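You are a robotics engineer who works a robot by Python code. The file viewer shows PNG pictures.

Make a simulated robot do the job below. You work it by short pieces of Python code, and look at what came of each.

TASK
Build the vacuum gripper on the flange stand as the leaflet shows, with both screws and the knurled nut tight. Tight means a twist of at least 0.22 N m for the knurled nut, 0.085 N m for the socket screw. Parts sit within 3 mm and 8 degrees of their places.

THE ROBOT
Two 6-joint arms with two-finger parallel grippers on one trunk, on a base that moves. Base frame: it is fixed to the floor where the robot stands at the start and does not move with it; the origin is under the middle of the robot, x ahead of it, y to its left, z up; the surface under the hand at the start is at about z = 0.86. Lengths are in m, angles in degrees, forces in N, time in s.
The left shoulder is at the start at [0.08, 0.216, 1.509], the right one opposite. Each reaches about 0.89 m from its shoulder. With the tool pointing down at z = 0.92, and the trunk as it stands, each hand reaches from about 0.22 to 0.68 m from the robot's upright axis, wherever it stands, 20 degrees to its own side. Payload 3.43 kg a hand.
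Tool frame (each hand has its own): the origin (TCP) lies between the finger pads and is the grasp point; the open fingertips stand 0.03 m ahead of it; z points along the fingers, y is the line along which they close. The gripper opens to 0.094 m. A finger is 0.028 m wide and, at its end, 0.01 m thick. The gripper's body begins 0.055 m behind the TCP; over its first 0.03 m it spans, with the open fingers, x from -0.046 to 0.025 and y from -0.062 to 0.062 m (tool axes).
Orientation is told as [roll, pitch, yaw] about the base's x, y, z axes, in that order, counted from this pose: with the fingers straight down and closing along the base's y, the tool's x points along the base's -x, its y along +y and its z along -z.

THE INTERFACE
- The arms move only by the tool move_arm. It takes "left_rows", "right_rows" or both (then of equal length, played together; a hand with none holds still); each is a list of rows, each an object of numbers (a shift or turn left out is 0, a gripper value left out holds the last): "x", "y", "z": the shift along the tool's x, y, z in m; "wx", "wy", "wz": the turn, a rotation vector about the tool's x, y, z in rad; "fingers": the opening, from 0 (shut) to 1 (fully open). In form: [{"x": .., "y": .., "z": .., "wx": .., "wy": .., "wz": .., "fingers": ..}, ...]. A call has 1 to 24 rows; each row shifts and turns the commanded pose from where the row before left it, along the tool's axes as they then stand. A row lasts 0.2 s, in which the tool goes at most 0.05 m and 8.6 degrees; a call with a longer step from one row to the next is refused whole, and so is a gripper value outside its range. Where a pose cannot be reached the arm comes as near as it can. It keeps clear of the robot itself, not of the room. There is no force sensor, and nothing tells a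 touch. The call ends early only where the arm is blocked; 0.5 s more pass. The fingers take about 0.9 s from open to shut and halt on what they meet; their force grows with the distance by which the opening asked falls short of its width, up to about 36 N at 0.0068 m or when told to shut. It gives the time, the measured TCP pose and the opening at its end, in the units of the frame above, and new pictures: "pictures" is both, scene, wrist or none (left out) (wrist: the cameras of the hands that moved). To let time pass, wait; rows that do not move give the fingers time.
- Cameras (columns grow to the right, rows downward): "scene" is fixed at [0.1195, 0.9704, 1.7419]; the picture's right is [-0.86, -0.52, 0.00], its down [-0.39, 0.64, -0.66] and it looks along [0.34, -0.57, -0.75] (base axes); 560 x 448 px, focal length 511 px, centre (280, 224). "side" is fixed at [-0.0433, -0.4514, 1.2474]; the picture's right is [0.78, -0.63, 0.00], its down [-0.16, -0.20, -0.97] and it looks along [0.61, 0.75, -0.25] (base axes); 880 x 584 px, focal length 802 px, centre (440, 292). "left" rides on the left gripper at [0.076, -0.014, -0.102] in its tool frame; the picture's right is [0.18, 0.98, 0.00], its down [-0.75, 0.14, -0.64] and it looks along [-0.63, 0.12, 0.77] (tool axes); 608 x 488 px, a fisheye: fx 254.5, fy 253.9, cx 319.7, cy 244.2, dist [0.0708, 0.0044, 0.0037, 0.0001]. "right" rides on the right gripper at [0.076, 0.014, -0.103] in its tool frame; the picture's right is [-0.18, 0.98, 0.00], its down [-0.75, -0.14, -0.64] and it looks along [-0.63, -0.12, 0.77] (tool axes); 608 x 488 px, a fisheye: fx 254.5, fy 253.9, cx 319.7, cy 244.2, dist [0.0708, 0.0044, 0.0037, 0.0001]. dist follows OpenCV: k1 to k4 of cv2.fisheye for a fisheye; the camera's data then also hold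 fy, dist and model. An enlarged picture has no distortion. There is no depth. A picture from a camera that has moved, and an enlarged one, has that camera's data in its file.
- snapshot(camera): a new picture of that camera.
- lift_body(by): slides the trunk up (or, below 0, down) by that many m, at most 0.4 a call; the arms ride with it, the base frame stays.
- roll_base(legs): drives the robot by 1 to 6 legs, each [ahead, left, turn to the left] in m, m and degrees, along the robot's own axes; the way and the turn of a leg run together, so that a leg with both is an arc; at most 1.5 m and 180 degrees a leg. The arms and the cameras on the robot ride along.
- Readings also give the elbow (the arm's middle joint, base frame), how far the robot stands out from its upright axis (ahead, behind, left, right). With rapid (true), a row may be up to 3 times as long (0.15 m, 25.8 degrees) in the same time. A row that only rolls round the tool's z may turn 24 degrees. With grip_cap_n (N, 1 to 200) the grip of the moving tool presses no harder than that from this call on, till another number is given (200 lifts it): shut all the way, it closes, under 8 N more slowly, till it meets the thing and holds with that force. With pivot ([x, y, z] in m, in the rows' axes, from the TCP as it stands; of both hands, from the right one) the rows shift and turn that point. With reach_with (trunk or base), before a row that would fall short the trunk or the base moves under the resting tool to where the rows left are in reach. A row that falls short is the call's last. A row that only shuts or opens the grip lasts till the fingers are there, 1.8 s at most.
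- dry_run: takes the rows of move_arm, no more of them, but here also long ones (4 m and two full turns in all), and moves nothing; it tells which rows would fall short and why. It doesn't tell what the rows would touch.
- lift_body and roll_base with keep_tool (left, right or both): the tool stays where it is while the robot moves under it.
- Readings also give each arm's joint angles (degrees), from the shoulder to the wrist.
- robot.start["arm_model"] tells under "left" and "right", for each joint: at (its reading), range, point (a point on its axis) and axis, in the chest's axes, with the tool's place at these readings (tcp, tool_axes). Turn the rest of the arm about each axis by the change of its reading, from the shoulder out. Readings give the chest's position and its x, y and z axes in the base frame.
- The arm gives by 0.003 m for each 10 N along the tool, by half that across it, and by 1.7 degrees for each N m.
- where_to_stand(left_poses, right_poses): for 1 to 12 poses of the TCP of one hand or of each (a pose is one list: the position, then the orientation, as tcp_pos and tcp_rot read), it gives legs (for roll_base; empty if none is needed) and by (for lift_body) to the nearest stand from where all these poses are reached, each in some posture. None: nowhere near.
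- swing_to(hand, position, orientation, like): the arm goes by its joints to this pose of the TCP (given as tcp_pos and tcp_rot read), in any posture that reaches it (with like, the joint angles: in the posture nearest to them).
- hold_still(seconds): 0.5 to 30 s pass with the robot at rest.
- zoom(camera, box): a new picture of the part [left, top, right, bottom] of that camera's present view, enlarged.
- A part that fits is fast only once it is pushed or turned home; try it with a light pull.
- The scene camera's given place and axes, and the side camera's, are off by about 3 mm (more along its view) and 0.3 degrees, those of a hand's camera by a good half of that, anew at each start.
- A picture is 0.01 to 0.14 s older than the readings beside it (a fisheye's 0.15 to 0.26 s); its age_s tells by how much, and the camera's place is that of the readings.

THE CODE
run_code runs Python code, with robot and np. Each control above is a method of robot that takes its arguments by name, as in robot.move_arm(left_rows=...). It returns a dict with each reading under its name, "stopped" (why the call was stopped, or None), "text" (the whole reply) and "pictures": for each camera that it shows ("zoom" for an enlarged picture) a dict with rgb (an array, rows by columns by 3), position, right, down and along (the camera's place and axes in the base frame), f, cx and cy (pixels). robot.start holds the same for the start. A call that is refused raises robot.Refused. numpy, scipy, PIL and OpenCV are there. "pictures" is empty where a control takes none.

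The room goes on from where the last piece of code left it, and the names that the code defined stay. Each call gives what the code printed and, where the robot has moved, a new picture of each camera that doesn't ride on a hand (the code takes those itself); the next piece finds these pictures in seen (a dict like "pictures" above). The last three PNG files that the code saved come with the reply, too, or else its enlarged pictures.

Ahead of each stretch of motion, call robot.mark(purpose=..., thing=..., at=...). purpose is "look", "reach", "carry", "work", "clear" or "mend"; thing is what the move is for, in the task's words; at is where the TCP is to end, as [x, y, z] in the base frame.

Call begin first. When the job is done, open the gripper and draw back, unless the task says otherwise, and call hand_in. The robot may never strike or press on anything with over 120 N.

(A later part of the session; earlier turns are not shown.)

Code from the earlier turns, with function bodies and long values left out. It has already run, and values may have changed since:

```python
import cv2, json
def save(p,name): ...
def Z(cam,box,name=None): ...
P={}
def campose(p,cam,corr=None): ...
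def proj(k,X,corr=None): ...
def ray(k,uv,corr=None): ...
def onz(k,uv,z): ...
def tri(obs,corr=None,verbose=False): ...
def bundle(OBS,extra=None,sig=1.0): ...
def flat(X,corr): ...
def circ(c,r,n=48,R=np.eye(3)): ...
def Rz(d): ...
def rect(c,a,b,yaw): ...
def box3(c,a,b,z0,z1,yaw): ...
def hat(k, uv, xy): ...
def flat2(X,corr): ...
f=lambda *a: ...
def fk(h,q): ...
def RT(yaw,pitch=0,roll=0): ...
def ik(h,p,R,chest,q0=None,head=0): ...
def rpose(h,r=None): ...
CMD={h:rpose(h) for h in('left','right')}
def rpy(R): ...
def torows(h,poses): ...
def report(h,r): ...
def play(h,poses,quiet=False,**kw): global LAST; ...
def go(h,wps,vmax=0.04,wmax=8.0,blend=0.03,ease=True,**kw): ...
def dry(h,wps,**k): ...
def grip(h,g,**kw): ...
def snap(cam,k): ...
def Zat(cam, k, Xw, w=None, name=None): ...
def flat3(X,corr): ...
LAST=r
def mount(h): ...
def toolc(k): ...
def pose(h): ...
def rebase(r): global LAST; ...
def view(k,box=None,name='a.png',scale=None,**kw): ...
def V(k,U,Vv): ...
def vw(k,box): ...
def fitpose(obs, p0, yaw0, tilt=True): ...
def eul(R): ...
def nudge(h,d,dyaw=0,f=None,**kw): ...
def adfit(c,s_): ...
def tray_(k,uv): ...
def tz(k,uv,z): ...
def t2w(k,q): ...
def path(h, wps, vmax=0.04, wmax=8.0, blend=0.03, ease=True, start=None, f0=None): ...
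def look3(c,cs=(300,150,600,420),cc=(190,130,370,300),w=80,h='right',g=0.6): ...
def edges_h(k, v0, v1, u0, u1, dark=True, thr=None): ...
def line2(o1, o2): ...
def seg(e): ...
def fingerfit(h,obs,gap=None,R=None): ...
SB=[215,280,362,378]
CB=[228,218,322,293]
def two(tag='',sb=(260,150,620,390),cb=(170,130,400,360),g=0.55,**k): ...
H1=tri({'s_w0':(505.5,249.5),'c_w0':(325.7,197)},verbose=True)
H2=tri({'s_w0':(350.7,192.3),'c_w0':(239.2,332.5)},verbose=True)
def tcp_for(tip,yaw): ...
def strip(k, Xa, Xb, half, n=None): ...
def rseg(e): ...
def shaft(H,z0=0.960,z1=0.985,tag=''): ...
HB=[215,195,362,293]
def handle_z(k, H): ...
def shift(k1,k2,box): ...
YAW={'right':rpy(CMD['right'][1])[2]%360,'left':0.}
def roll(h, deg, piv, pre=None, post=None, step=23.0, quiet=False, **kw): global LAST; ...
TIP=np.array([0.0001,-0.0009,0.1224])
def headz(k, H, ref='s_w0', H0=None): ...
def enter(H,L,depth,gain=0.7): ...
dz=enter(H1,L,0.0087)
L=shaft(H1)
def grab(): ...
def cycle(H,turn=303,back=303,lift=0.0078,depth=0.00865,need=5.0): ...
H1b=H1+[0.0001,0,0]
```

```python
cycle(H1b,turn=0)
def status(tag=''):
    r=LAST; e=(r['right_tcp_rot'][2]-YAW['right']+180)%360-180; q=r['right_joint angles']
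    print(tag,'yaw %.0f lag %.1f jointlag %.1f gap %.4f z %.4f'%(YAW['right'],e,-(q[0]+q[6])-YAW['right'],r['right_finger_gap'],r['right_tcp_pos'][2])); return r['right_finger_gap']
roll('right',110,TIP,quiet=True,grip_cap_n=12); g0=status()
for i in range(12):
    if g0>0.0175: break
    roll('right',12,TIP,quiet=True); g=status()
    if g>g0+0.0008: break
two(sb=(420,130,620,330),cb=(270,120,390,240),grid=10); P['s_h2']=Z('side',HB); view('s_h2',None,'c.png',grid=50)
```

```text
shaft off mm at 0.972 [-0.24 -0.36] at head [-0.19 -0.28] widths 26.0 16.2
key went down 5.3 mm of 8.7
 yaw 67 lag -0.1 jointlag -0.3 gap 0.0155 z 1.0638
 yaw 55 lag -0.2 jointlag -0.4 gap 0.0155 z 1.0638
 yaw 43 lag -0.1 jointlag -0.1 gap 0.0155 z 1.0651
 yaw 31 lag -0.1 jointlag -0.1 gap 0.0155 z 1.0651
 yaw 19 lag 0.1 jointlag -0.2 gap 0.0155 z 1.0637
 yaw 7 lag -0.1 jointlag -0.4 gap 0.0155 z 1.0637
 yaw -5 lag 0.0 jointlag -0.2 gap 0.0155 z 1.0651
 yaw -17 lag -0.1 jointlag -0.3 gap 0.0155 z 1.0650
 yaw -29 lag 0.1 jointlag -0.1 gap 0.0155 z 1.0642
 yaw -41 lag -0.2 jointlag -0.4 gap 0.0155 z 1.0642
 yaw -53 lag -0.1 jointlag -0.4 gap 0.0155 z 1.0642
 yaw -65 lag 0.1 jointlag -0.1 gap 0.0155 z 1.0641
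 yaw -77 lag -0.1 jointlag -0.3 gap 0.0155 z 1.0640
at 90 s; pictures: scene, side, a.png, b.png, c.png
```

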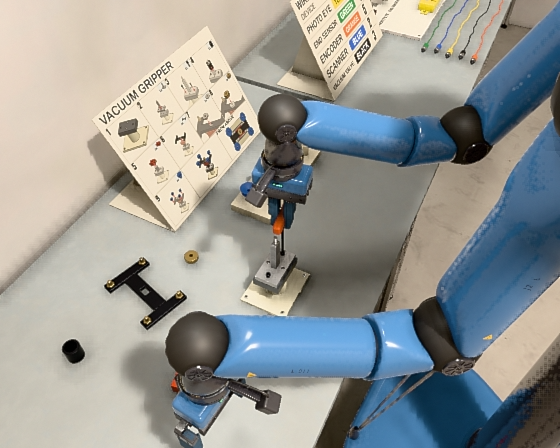

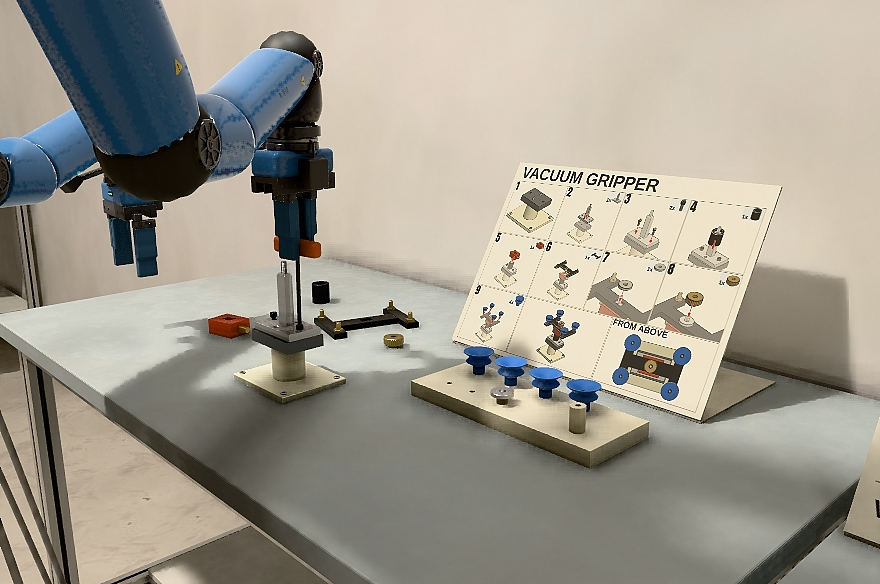

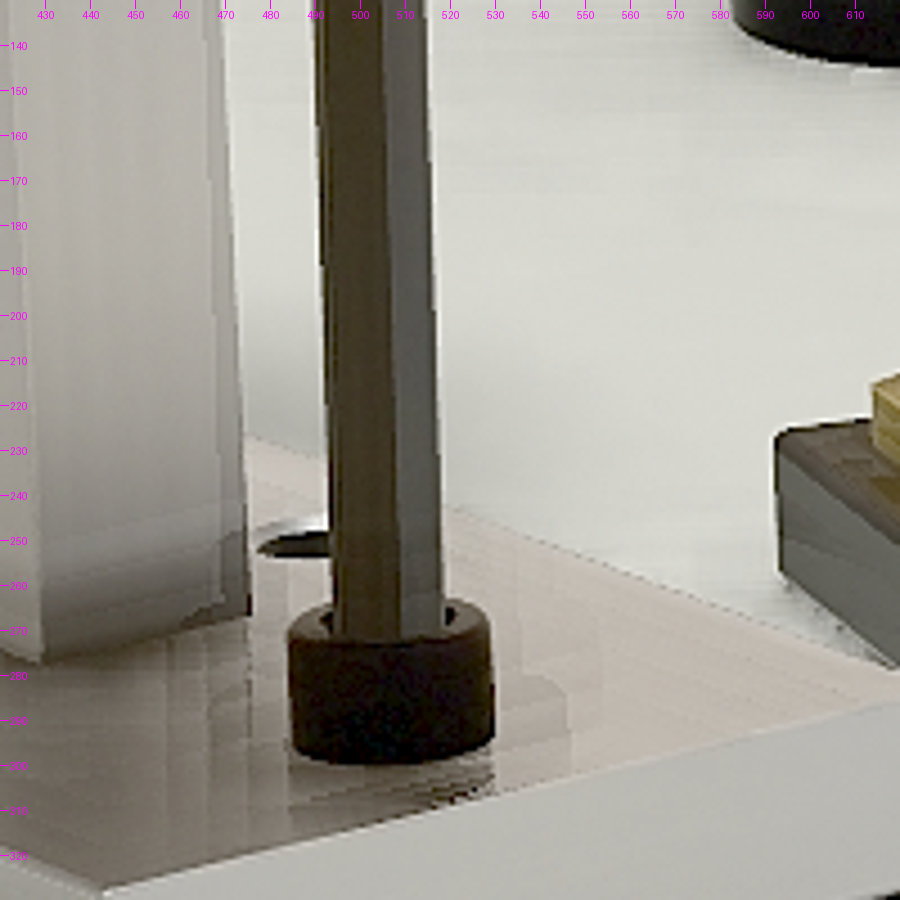

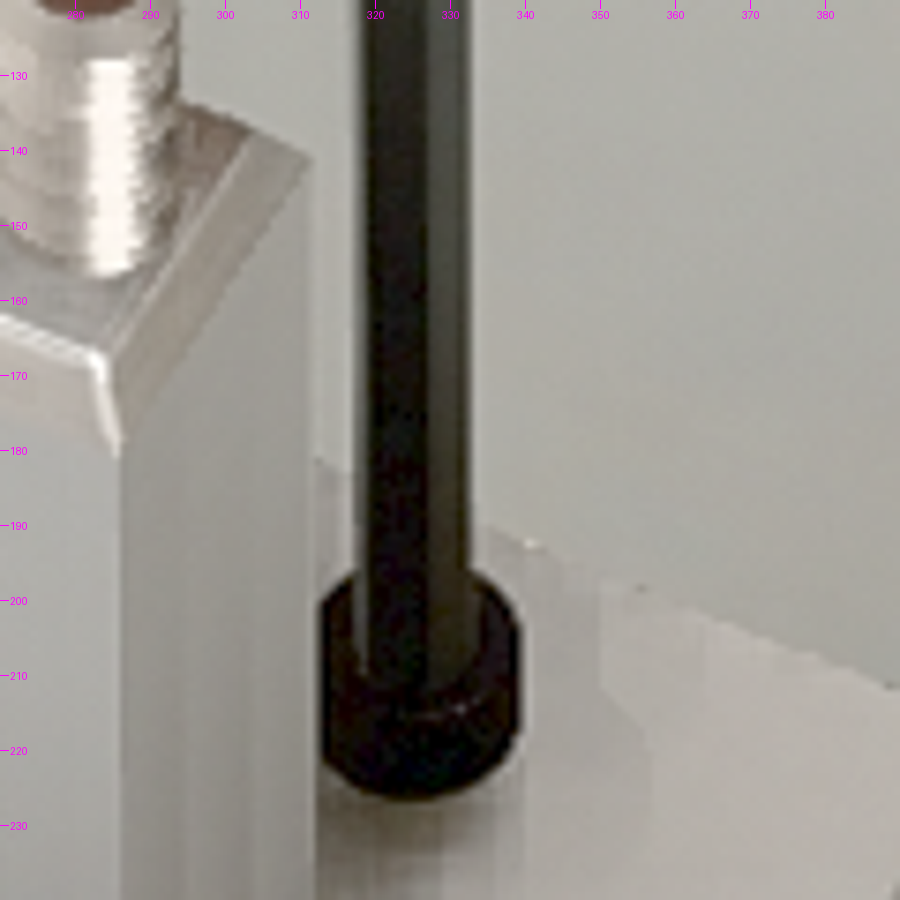

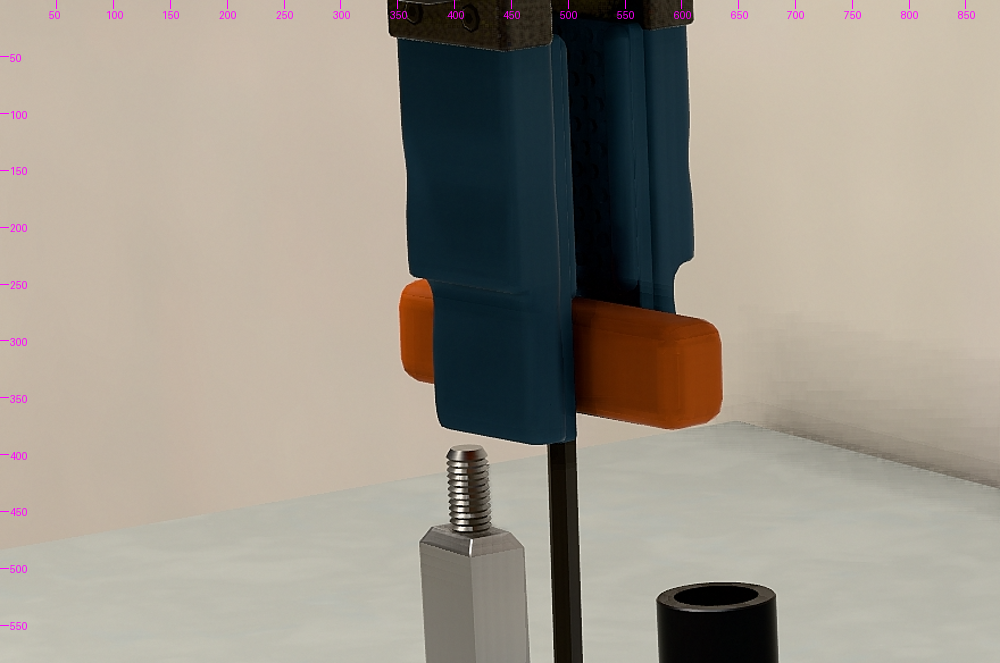

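```python
KB=[250,130,370,250]
def hshot(k):
    P[k]=Z('right',KB); return P[k]
def hangle(k):
    # direction of the handle in the tool frame from its two long outlines
    im=P[k]['rgb'].astype(float); s=(im[...,0]-im[...,2])/(im.sum(2)+30); m=(s>0.33)&(im[...,0]>1.4*im[...,1])
    n,lab,stats,_=cv2.connectedComponentsWithStats(m.astype(np.uint8)); m=lab==1+np.argmax(stats[1:,4])
    pts=[]
    rows=np.nonzero(m.any(1))[0]
    for v in rows[::3]:
        u=np.nonzero(m[v])[0]; pts.append((tz(k,(u[0],v+.5),.012),tz(k,(u[-1]+1,v+.5),.025)))
    a_=np.array([p[0] for p in pts]); b_=np.array([p[1] for p in pts])
    out=[]
    for e in (a_,b_):
        mm=(e[:,0]>0.019)&(e[:,0]<0.031); c=np.polyfit(e[mm,0],e[mm,1],1); out+= [np.degrees(np.arctan(c[0])),np.polyval(c,0.026)*1000]
    return np.round(out,2),round(max(a_[:,0].max(),b_[:,0].max())*1000,2)
hshot('R_t1'); view('R_t1',None,'a.png',grid=50)
print(hangle('R_t1'),hangle('R_k3'))
view('s_w',(470,240,550,320),'b.png',gamma=0.45,grid=10)
```

```text
(array([-0.13, -8.39, -0.71,  6.48]), np.float64(40.42)) (array([-0.06, -8.28, -1.14,  6.62]), np.float64(40.46))
at 90 s; pictures: a.png, b.png
```

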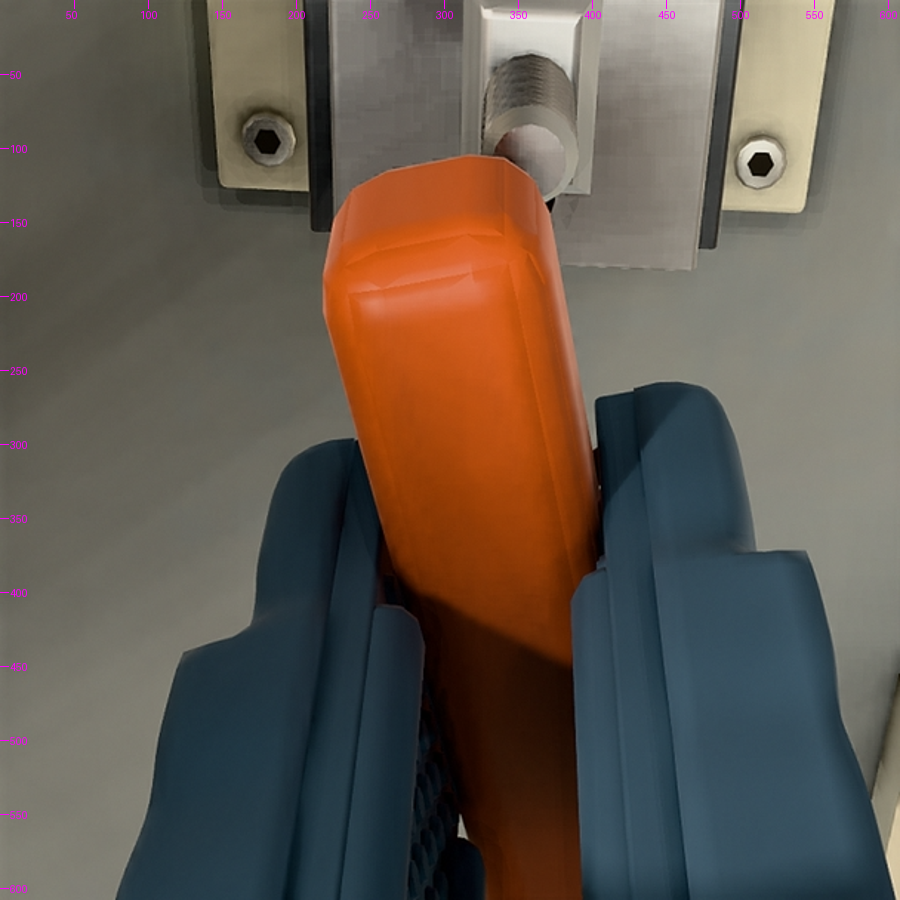

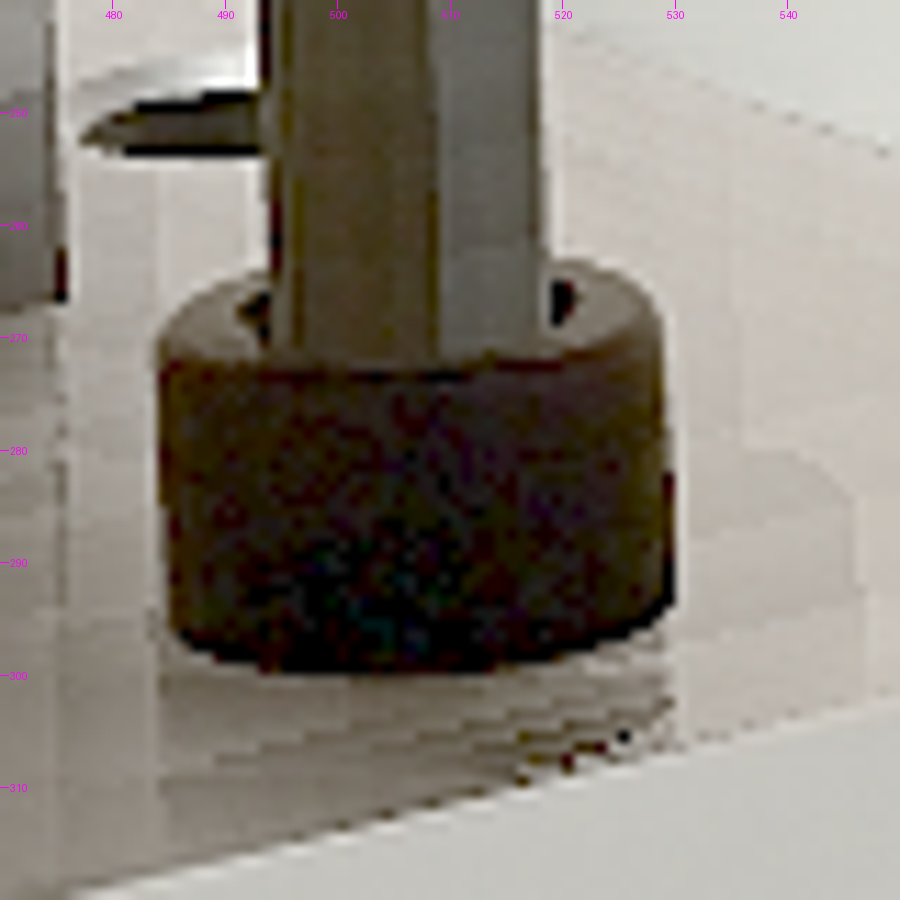

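```python
def rim(k,H):
    u,v=proj('s_w0',H); im=P[k]['rgb'].astype(float).mean(2); out=[]
    for uu in range(int(u)-6,int(u)+8):
        col=im[int(v+30):int(v+62),uu]; i=np.argmax(col>55); out.append(int(v+30)+i-1+(55-col[i-1])/(col[i]-col[i-1]))
    return round(float(np.mean(out)),2)
print(rim('s_w',H1))
for i in range(4):
    roll('right',12,TIP,quiet=True); g=status(); hshot('R_t1'); P['s_w']=Z('side',SB); print(hangle('R_t1'),rim('s_w',H1))
    if g>g0+0.0005: break
view('R_t1',None,'a.png',grid=50); view('s_w',(470,240,550,320),'b.png',gamma=0.45,grid=10)
```

```text
277.37
 yaw -89 lag -0.1 jointlag -0.3 gap 0.0155 z 1.0641
(array([-0.27, -8.43, -0.78,  6.45]), np.float64(40.41)) 277.23
 yaw -101 lag 0.1 jointlag 0.0 gap 0.0155 z 1.0641
(array([ 0.23, -8.47, -1.45,  6.38]), np.float64(40.41)) 276.98
 yaw -113 lag 0.3 jointlag 0.0 gap 0.0155 z 1.0650
(array([-0.12, -8.48, -2.13,  6.25]), np.float64(40.41)) 277.18
 yaw -125 lag 0.0 jointlag -0.2 gap 0.0155 z 1.0636
(array([-0.6 , -8.5 , -3.21,  6.14]), np.float64(40.41)) 277.1
at 92 s; pictures: scene, side, a.png, b.png
```

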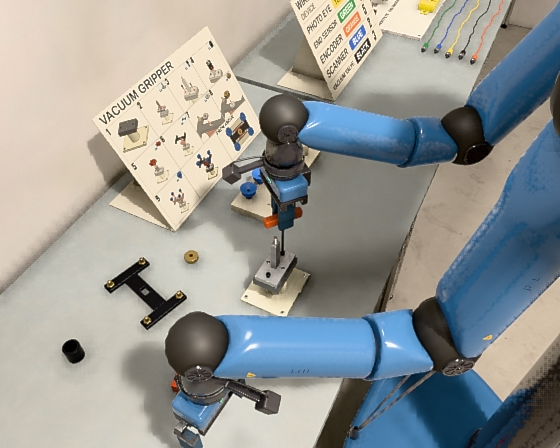

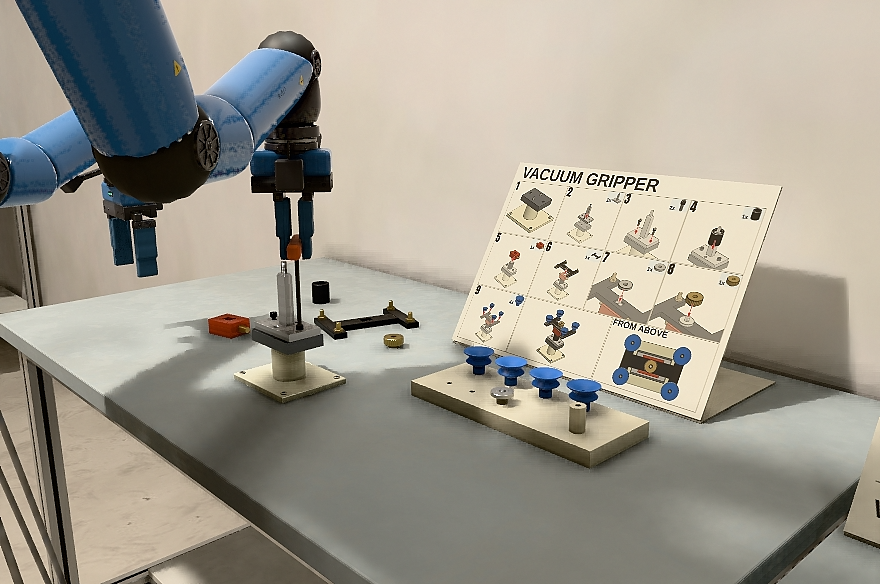

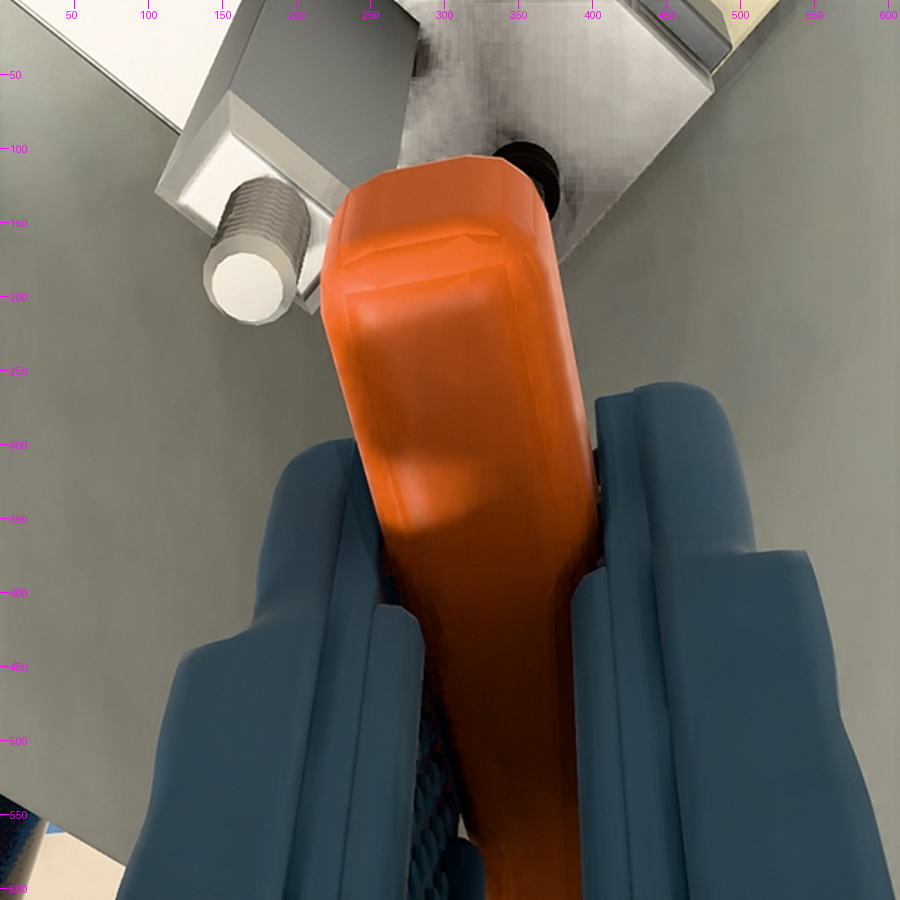

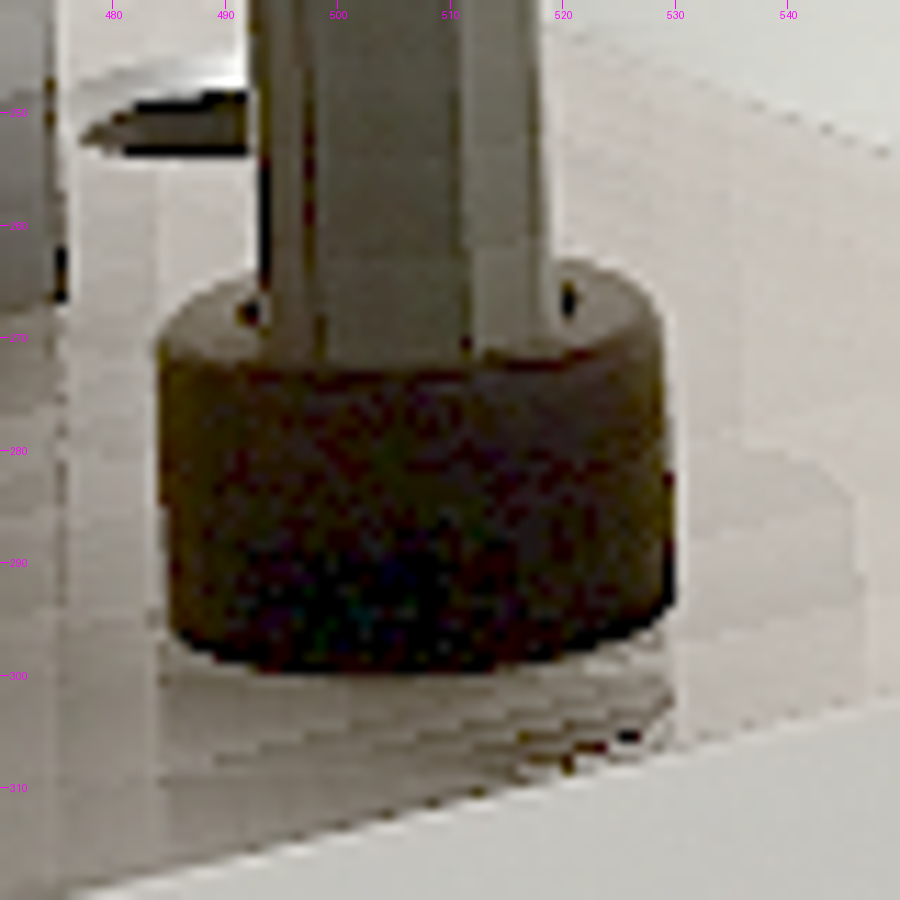

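```python
roll('right',-3,TIP,quiet=True)
roll('right',-180,TIP,pre=[-0.0035,-0.004],quiet=True); grab(); L=shaft(H1b); hshot('R_t0'); print('unloaded',hangle('R_t0'))
dz=enter(H1b,L,0.008)
two(sb=(420,130,620,330),cb=(270,120,390,240),grid=10); status()
```

```text
shaft off mm at 0.972 [-0.03  1.45] at head [-0.12  1.36] widths 25.9 16.7
unloaded (array([-0.94, -8.37, -2.1 ,  6.31]), np.float64(40.41))
key went down 4.2 mm of 8.0
 yaw 58 lag -0.4 jointlag -0.6 gap 0.0155 z 1.0637
at 97 s; pictures: scene, side, a.png, b.png
```

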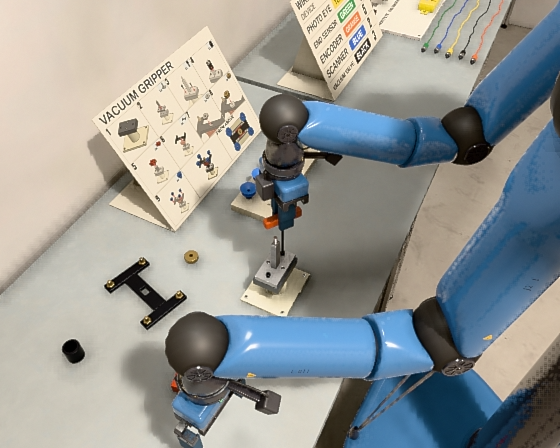

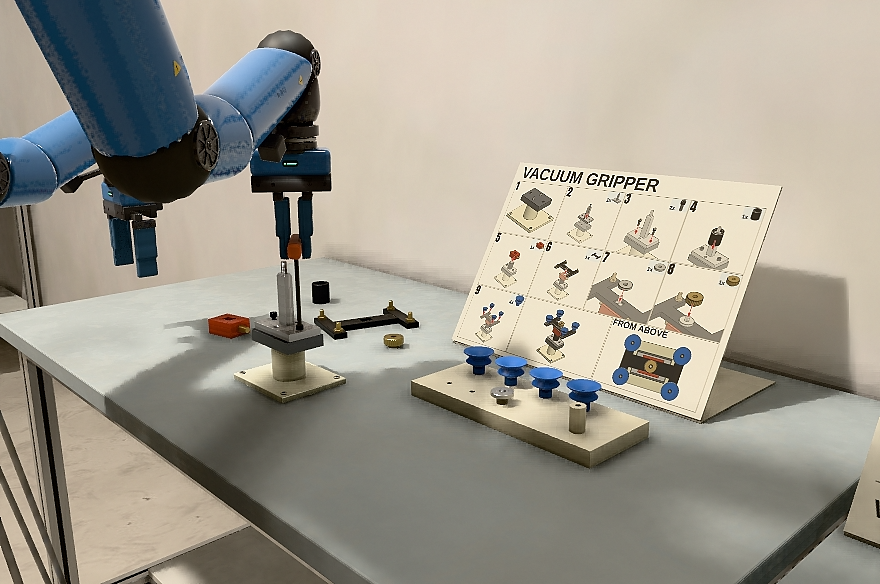

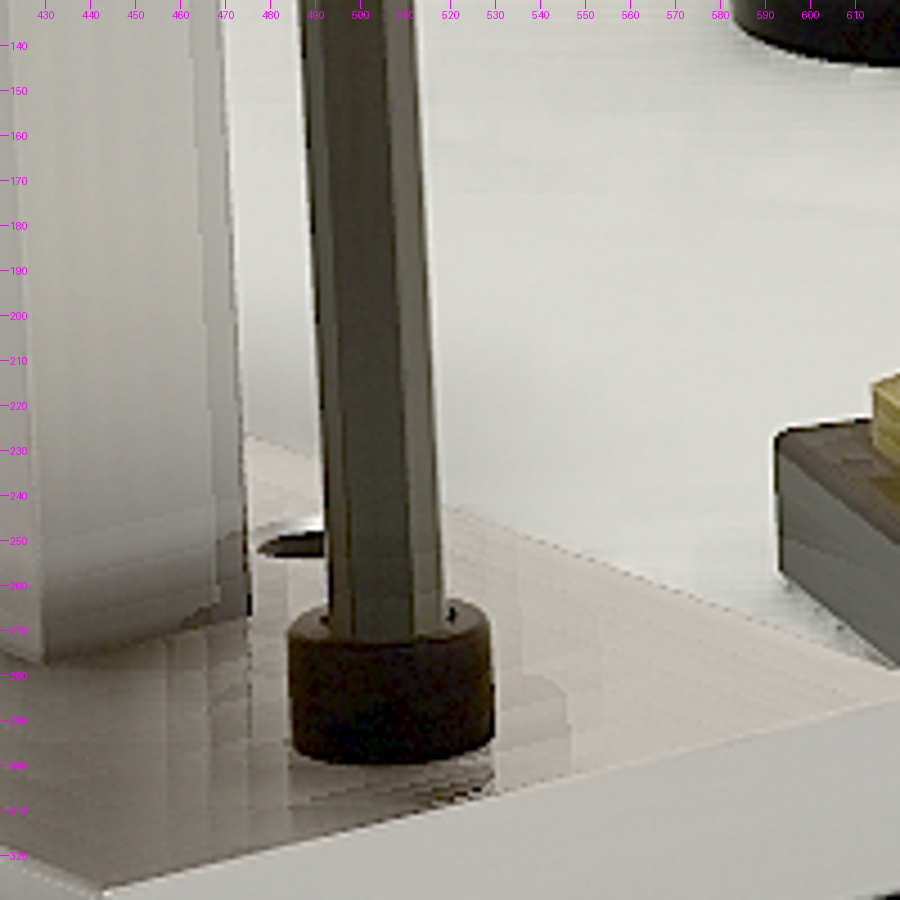

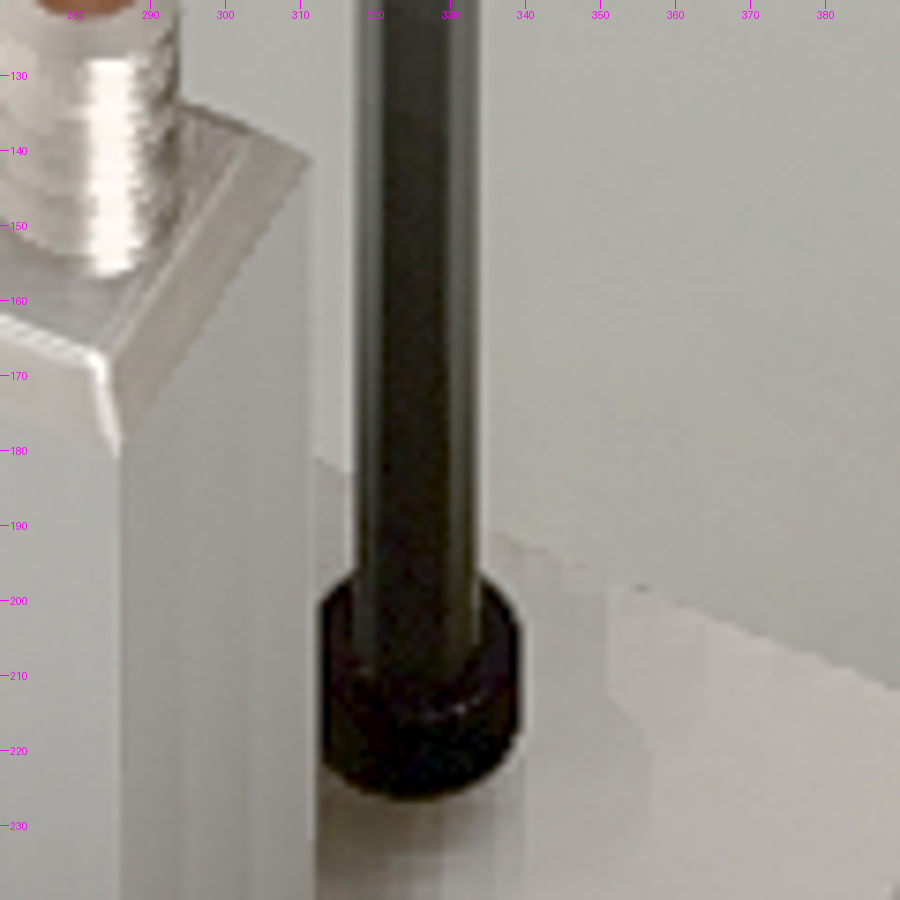

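```python
def hang2(k):
    # left outline of the handle by its strongest colour step, in tool y (mm) at x = 26 mm
    im=cv2.GaussianBlur(P[k]['rgb'].astype(np.float32),(0,0),1.0); s=im[...,0]-im[...,2]; out=[]
    for side,(u0,du,z) in enumerate([((228,240),-1,.012),((383,240),1,.025)]):
        ys=[]
        for v in range(215,275,2):
            uc=int(u0[0]+(v-240)*(0.23 if side==0 else 0.18)); seg_=s[v,uc-22:uc+22]; g=np.diff(seg_)*(1 if side==0 else -1); i=int(np.argmax(g[1:-1]))+1
            d=.5*(g[i-1]-g[i+1])/(g[i-1]-2*g[i]+g[i+1]); ys.append(tz(k,(uc-22+1+i+d,v+.5),z)[1])
        out.append(round(float(np.median(ys))*1000,2))
    return out
print('unloaded',hang2('R_t0'),'last loaded',hang2('R_t1'))
roll('right',15,TIP,quiet=True,grip_cap_n=8); g0=status(); hshot('R_t2'); print(hang2('R_t2'))
for i in range(5):
    if g0>0.0165: break
    roll('right',15,TIP,quiet=True); g=status(); hshot('R_t2'); print(hang2('R_t2'))
    if g>g0+0.0005: break
view('R_t2',None,'a.png',grid=50)
```

```text
unloaded [-8.57, 7.36] last loaded [-8.64, 7.33]
 yaw 43 lag 0.2 jointlag -0.0 gap 0.0158 z 1.0636
[-8.79, 7.18]
 yaw 28 lag 0.4 jointlag 0.1 gap 0.0159 z 1.0636
[-8.92, 7.09]
 yaw 13 lag 0.7 jointlag 0.4 gap 0.0158 z 1.0660
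[-8.96, 7.07]
 yaw -2 lag 0.8 jointlag 0.6 gap 0.0163 z 1.0659
[-9.28, 6.83]
 yaw -17 lag 0.4 jointlag 0.2 gap 0.0166 z 1.0659
[-9.99, 6.33]
at 100 s; pictures: scene, side, a.png
```

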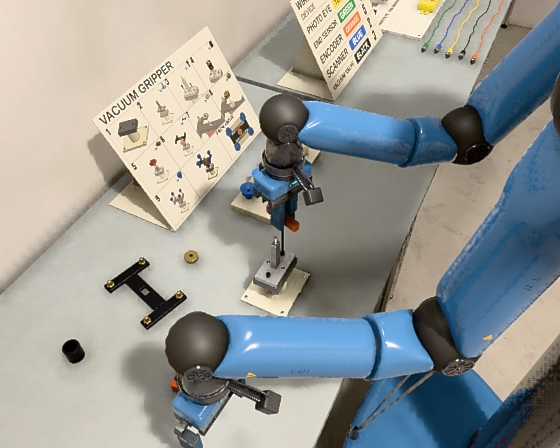

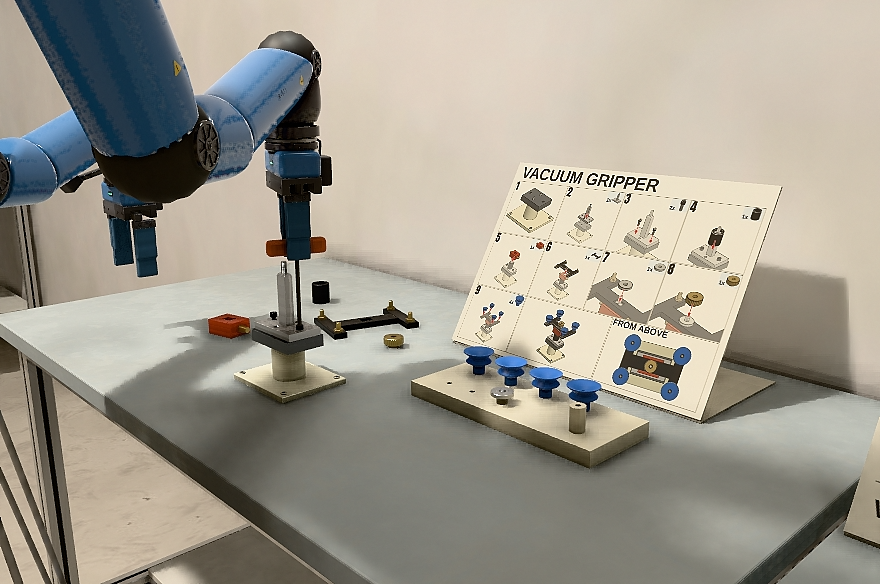

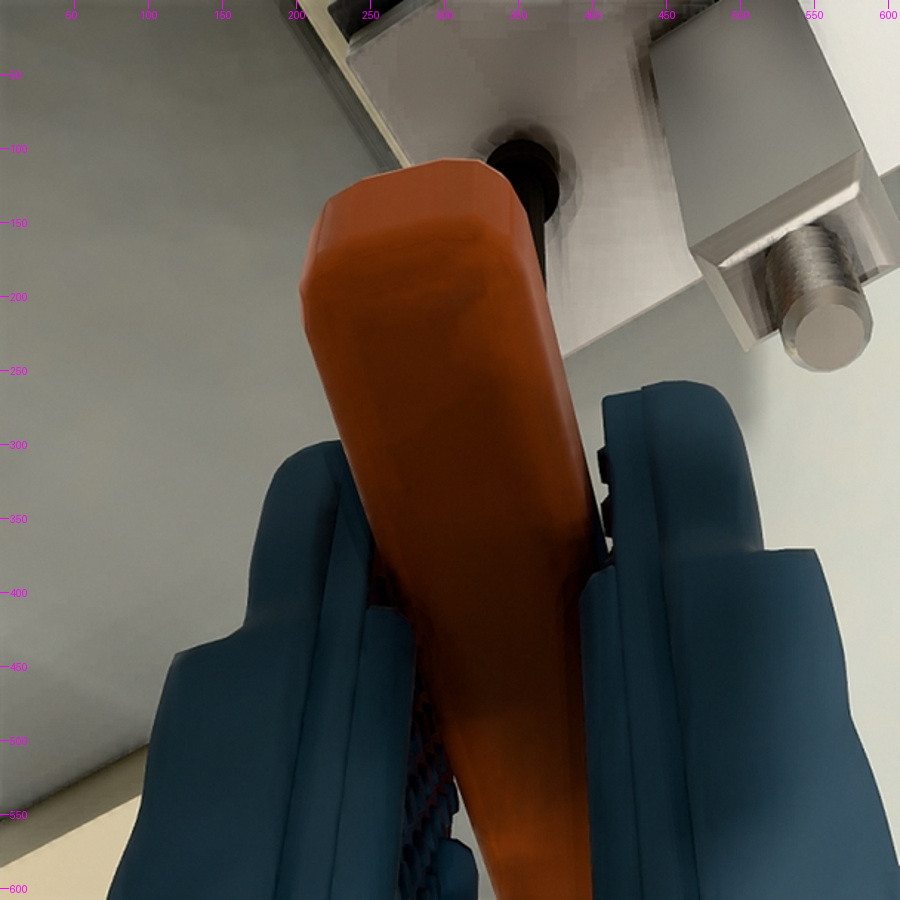

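```python
Zat('right','R_hex2',H2,44); view('R_hex2',None,'a.png',gamma=0.4,grid=50)
```

```text
at 100 s; pictures: a.png
```

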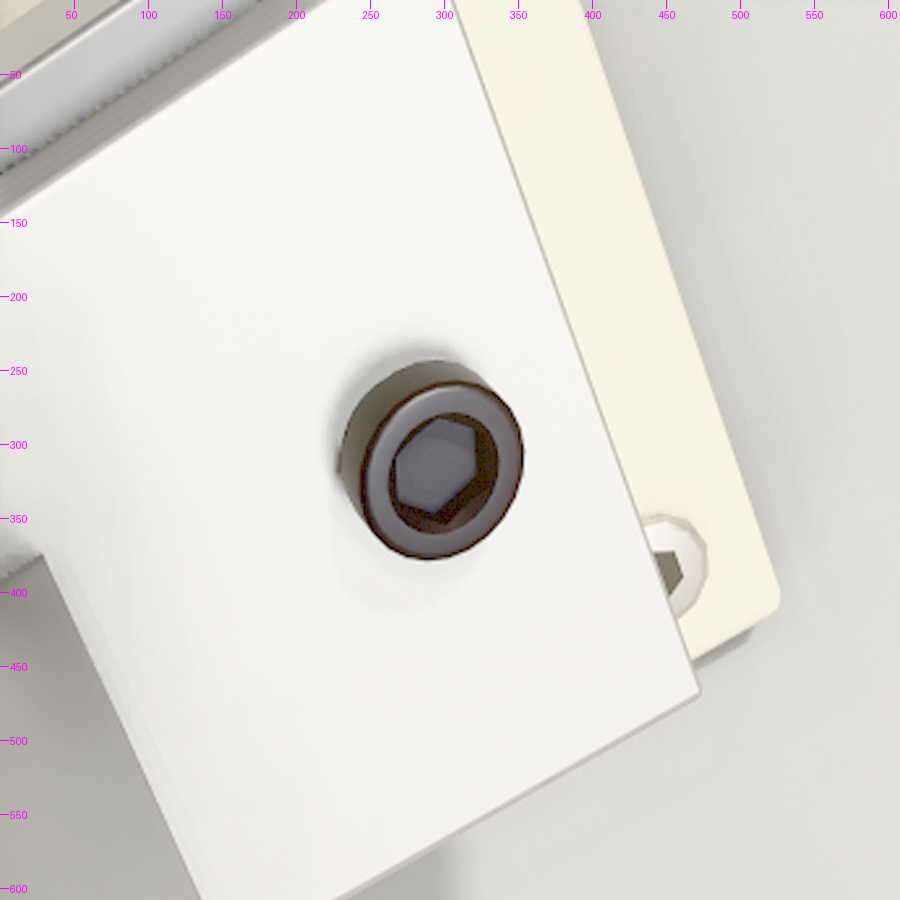

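```python
c=[onz('R_hex2',V('R_hex2',*uv),.946) for uv in [(474,428),(478,478),(435,514),(392,500),(395,457),(438,417)]]
for i in (0,1,2,4):
    d=c[(i+1)%6]-c[i]; print(np.round(np.degrees(np.arctan2(d[1],d[0]))%60,1),np.round(np.linalg.norm(d)*1000,2))
c=[onz('R_hex2',V('R_hex2',*uv),.949) for uv in [(484,426),(487,487),(443,526),(396,508),(394,457),(440,416)]]
for i in range(3):
    d=c[i+3]-c[i]; print(np.round(np.degrees(np.arctan2(d[1],d[0]))%60,1),np.round(np.linalg.norm(d)*1000,2))
```

```text
47.9 2.81
44.1 3.02
47.3 2.86
47.1 3.11
47.4 6.31
47.5 6.06
44.3 6.05
at 100 s; pictures: none, as the robot has not moved
```

```python
roll('right',-6,TIP,quiet=True,grip_cap_n=200); status()
robot.mark(purpose='carry',thing='T-handle hex key, to the second screw',at=[float(H2[0]),float(H2[1]),1.078])
p,R=CMD['right']; bias=(p+R@TIP-H1b); bias[2]=0; print('bias',bias)
def tw(xy,z,yaw): q,Q=tcp_for([xy[0]+bias[0],xy[1]+bias[1],0],yaw); q[2]=z; return (q,Q)
y0=YAW['right']
r=go('right',[(p+[0,0,0.012],None)],vmax=0.005,quiet=True)
r=go('right',[tw([0.452,0.438],1.082,y0+40),tw([0.460,0.461],1.084,95),tw([0.450,0.484],1.084,160),tw(H2,1.082,196.7),tw(H2,1.0775,196.7)],blend=0.008,wmax=8.4)
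YAW['right']=196.7
two(sb=(270,90,470,290),cb=(180,260,300,380),grid=10); L=shaft(H2)
```

```text
yaw -11 lag -0.1 jointlag -0.3 gap 0.0147 z 1.0656
bias [ 0.0017 -0.0006  0.    ]
right t=107.4 pos [0.4389 0.4882 1.081 ] rot [0.0, -0.2, -173.8] err mm [-1.5  0.6 -1.5] deg [-0.   0.2  0.1] gap 0.0147 q [-45.0, 32.8, 0.0, 75.2, 0.2, -108.1, -140.9] chest [-0.0223, 0.3215, 1.5089]  
right t=108.3 pos [0.4335 0.4905 1.0772] rot [-0.1, 0.1, -163.4] err mm [-2.2  0.7 -0.3] deg [ 0.1 -0.1 -0.1] gap 0.0147 q [-45.6, 32.0, 0.0, 75.6, 0.1, -107.5, -150.8] chest [-0.0222, 0.3215, 1.5089]  
shaft off mm at 0.972 [-0.41 -0.33] at head [-0.24 -0.17] widths 24.8 16.8
at 108 s; pictures: scene, side, a.png, b.png
```

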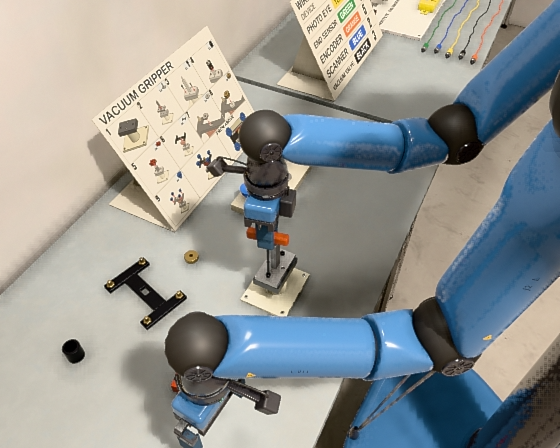

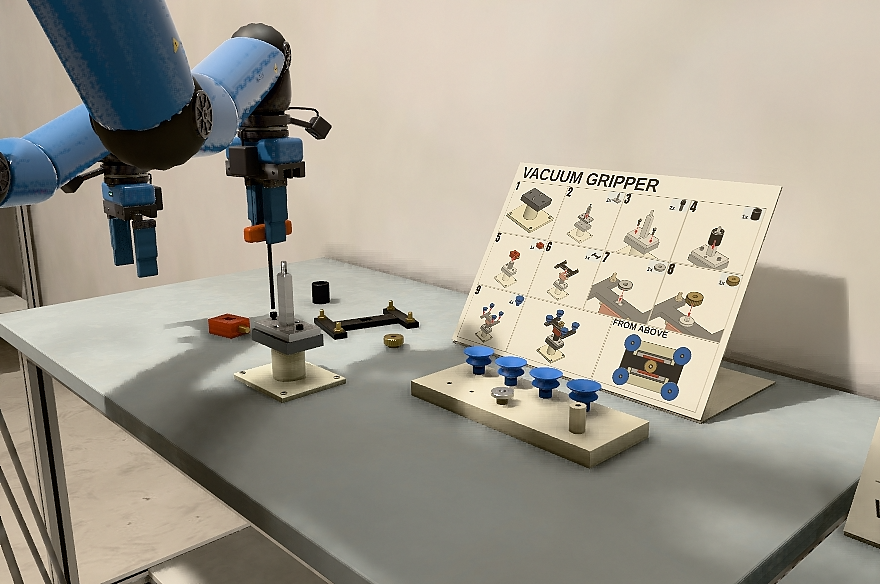

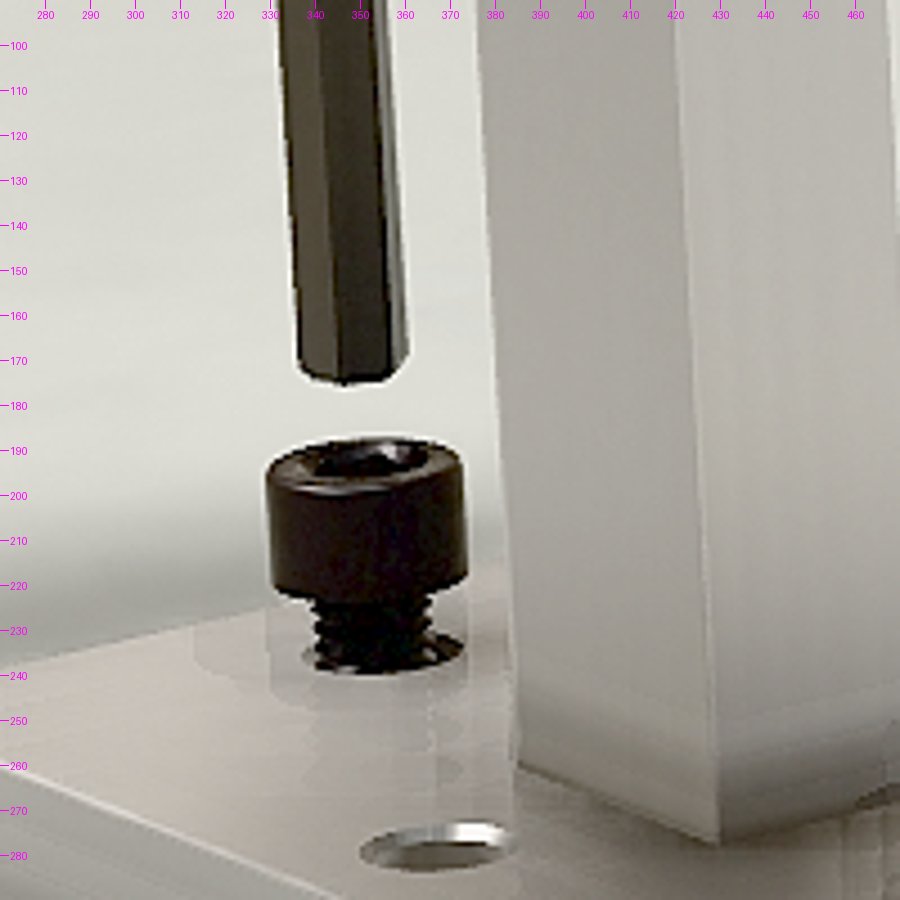

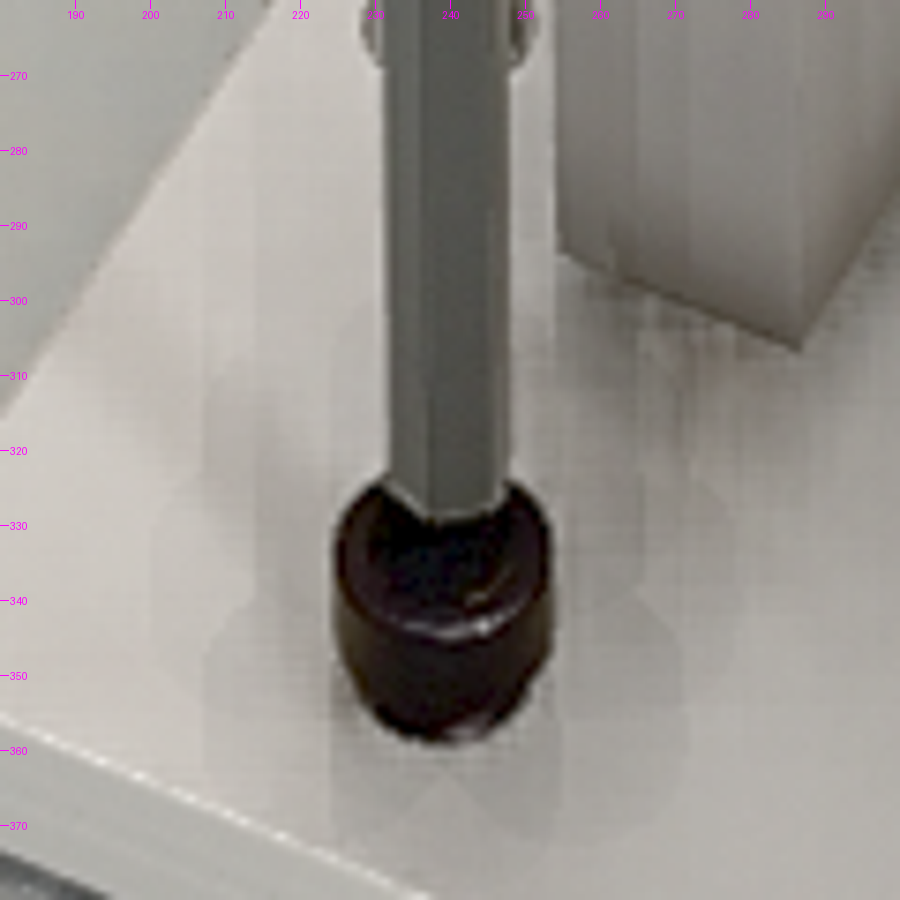

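```python
robot.mark(purpose='work',thing='second socket screw, with the hex key',at=[float(H2[0]),float(H2[1]),1.065])
dz=enter(H2,L,0.0106)
assert dz>7.0
roll('right',319,TIP); status()
two(sb=(270,90,470,290),cb=(180,260,300,380),grid=10); L=shaft(H2)
```

```text
key went down 8.5 mm of 10.6
right t=113.1 pos [0.4345 0.4895 1.0661] rot [-0.8, 0.0, -122.4] err mm [-1.9 -0.7 -0.8] deg [ 0.4  0.7 -0.1] gap 0.0147 q [-45.2, 32.0, 0.0, 73.9, 0.7, -106.0, 168.0] chest [-0.0224, 0.3217, 1.5089]  
 yaw -122 lag -0.1 jointlag -0.5 gap 0.0147 z 1.0661
shaft off mm at 0.972 [ 0.26 -0.33] at head [ 0.03 -0.16] widths 25.0 16.8
at 113 s; pictures: scene, side, a.png, b.png
```

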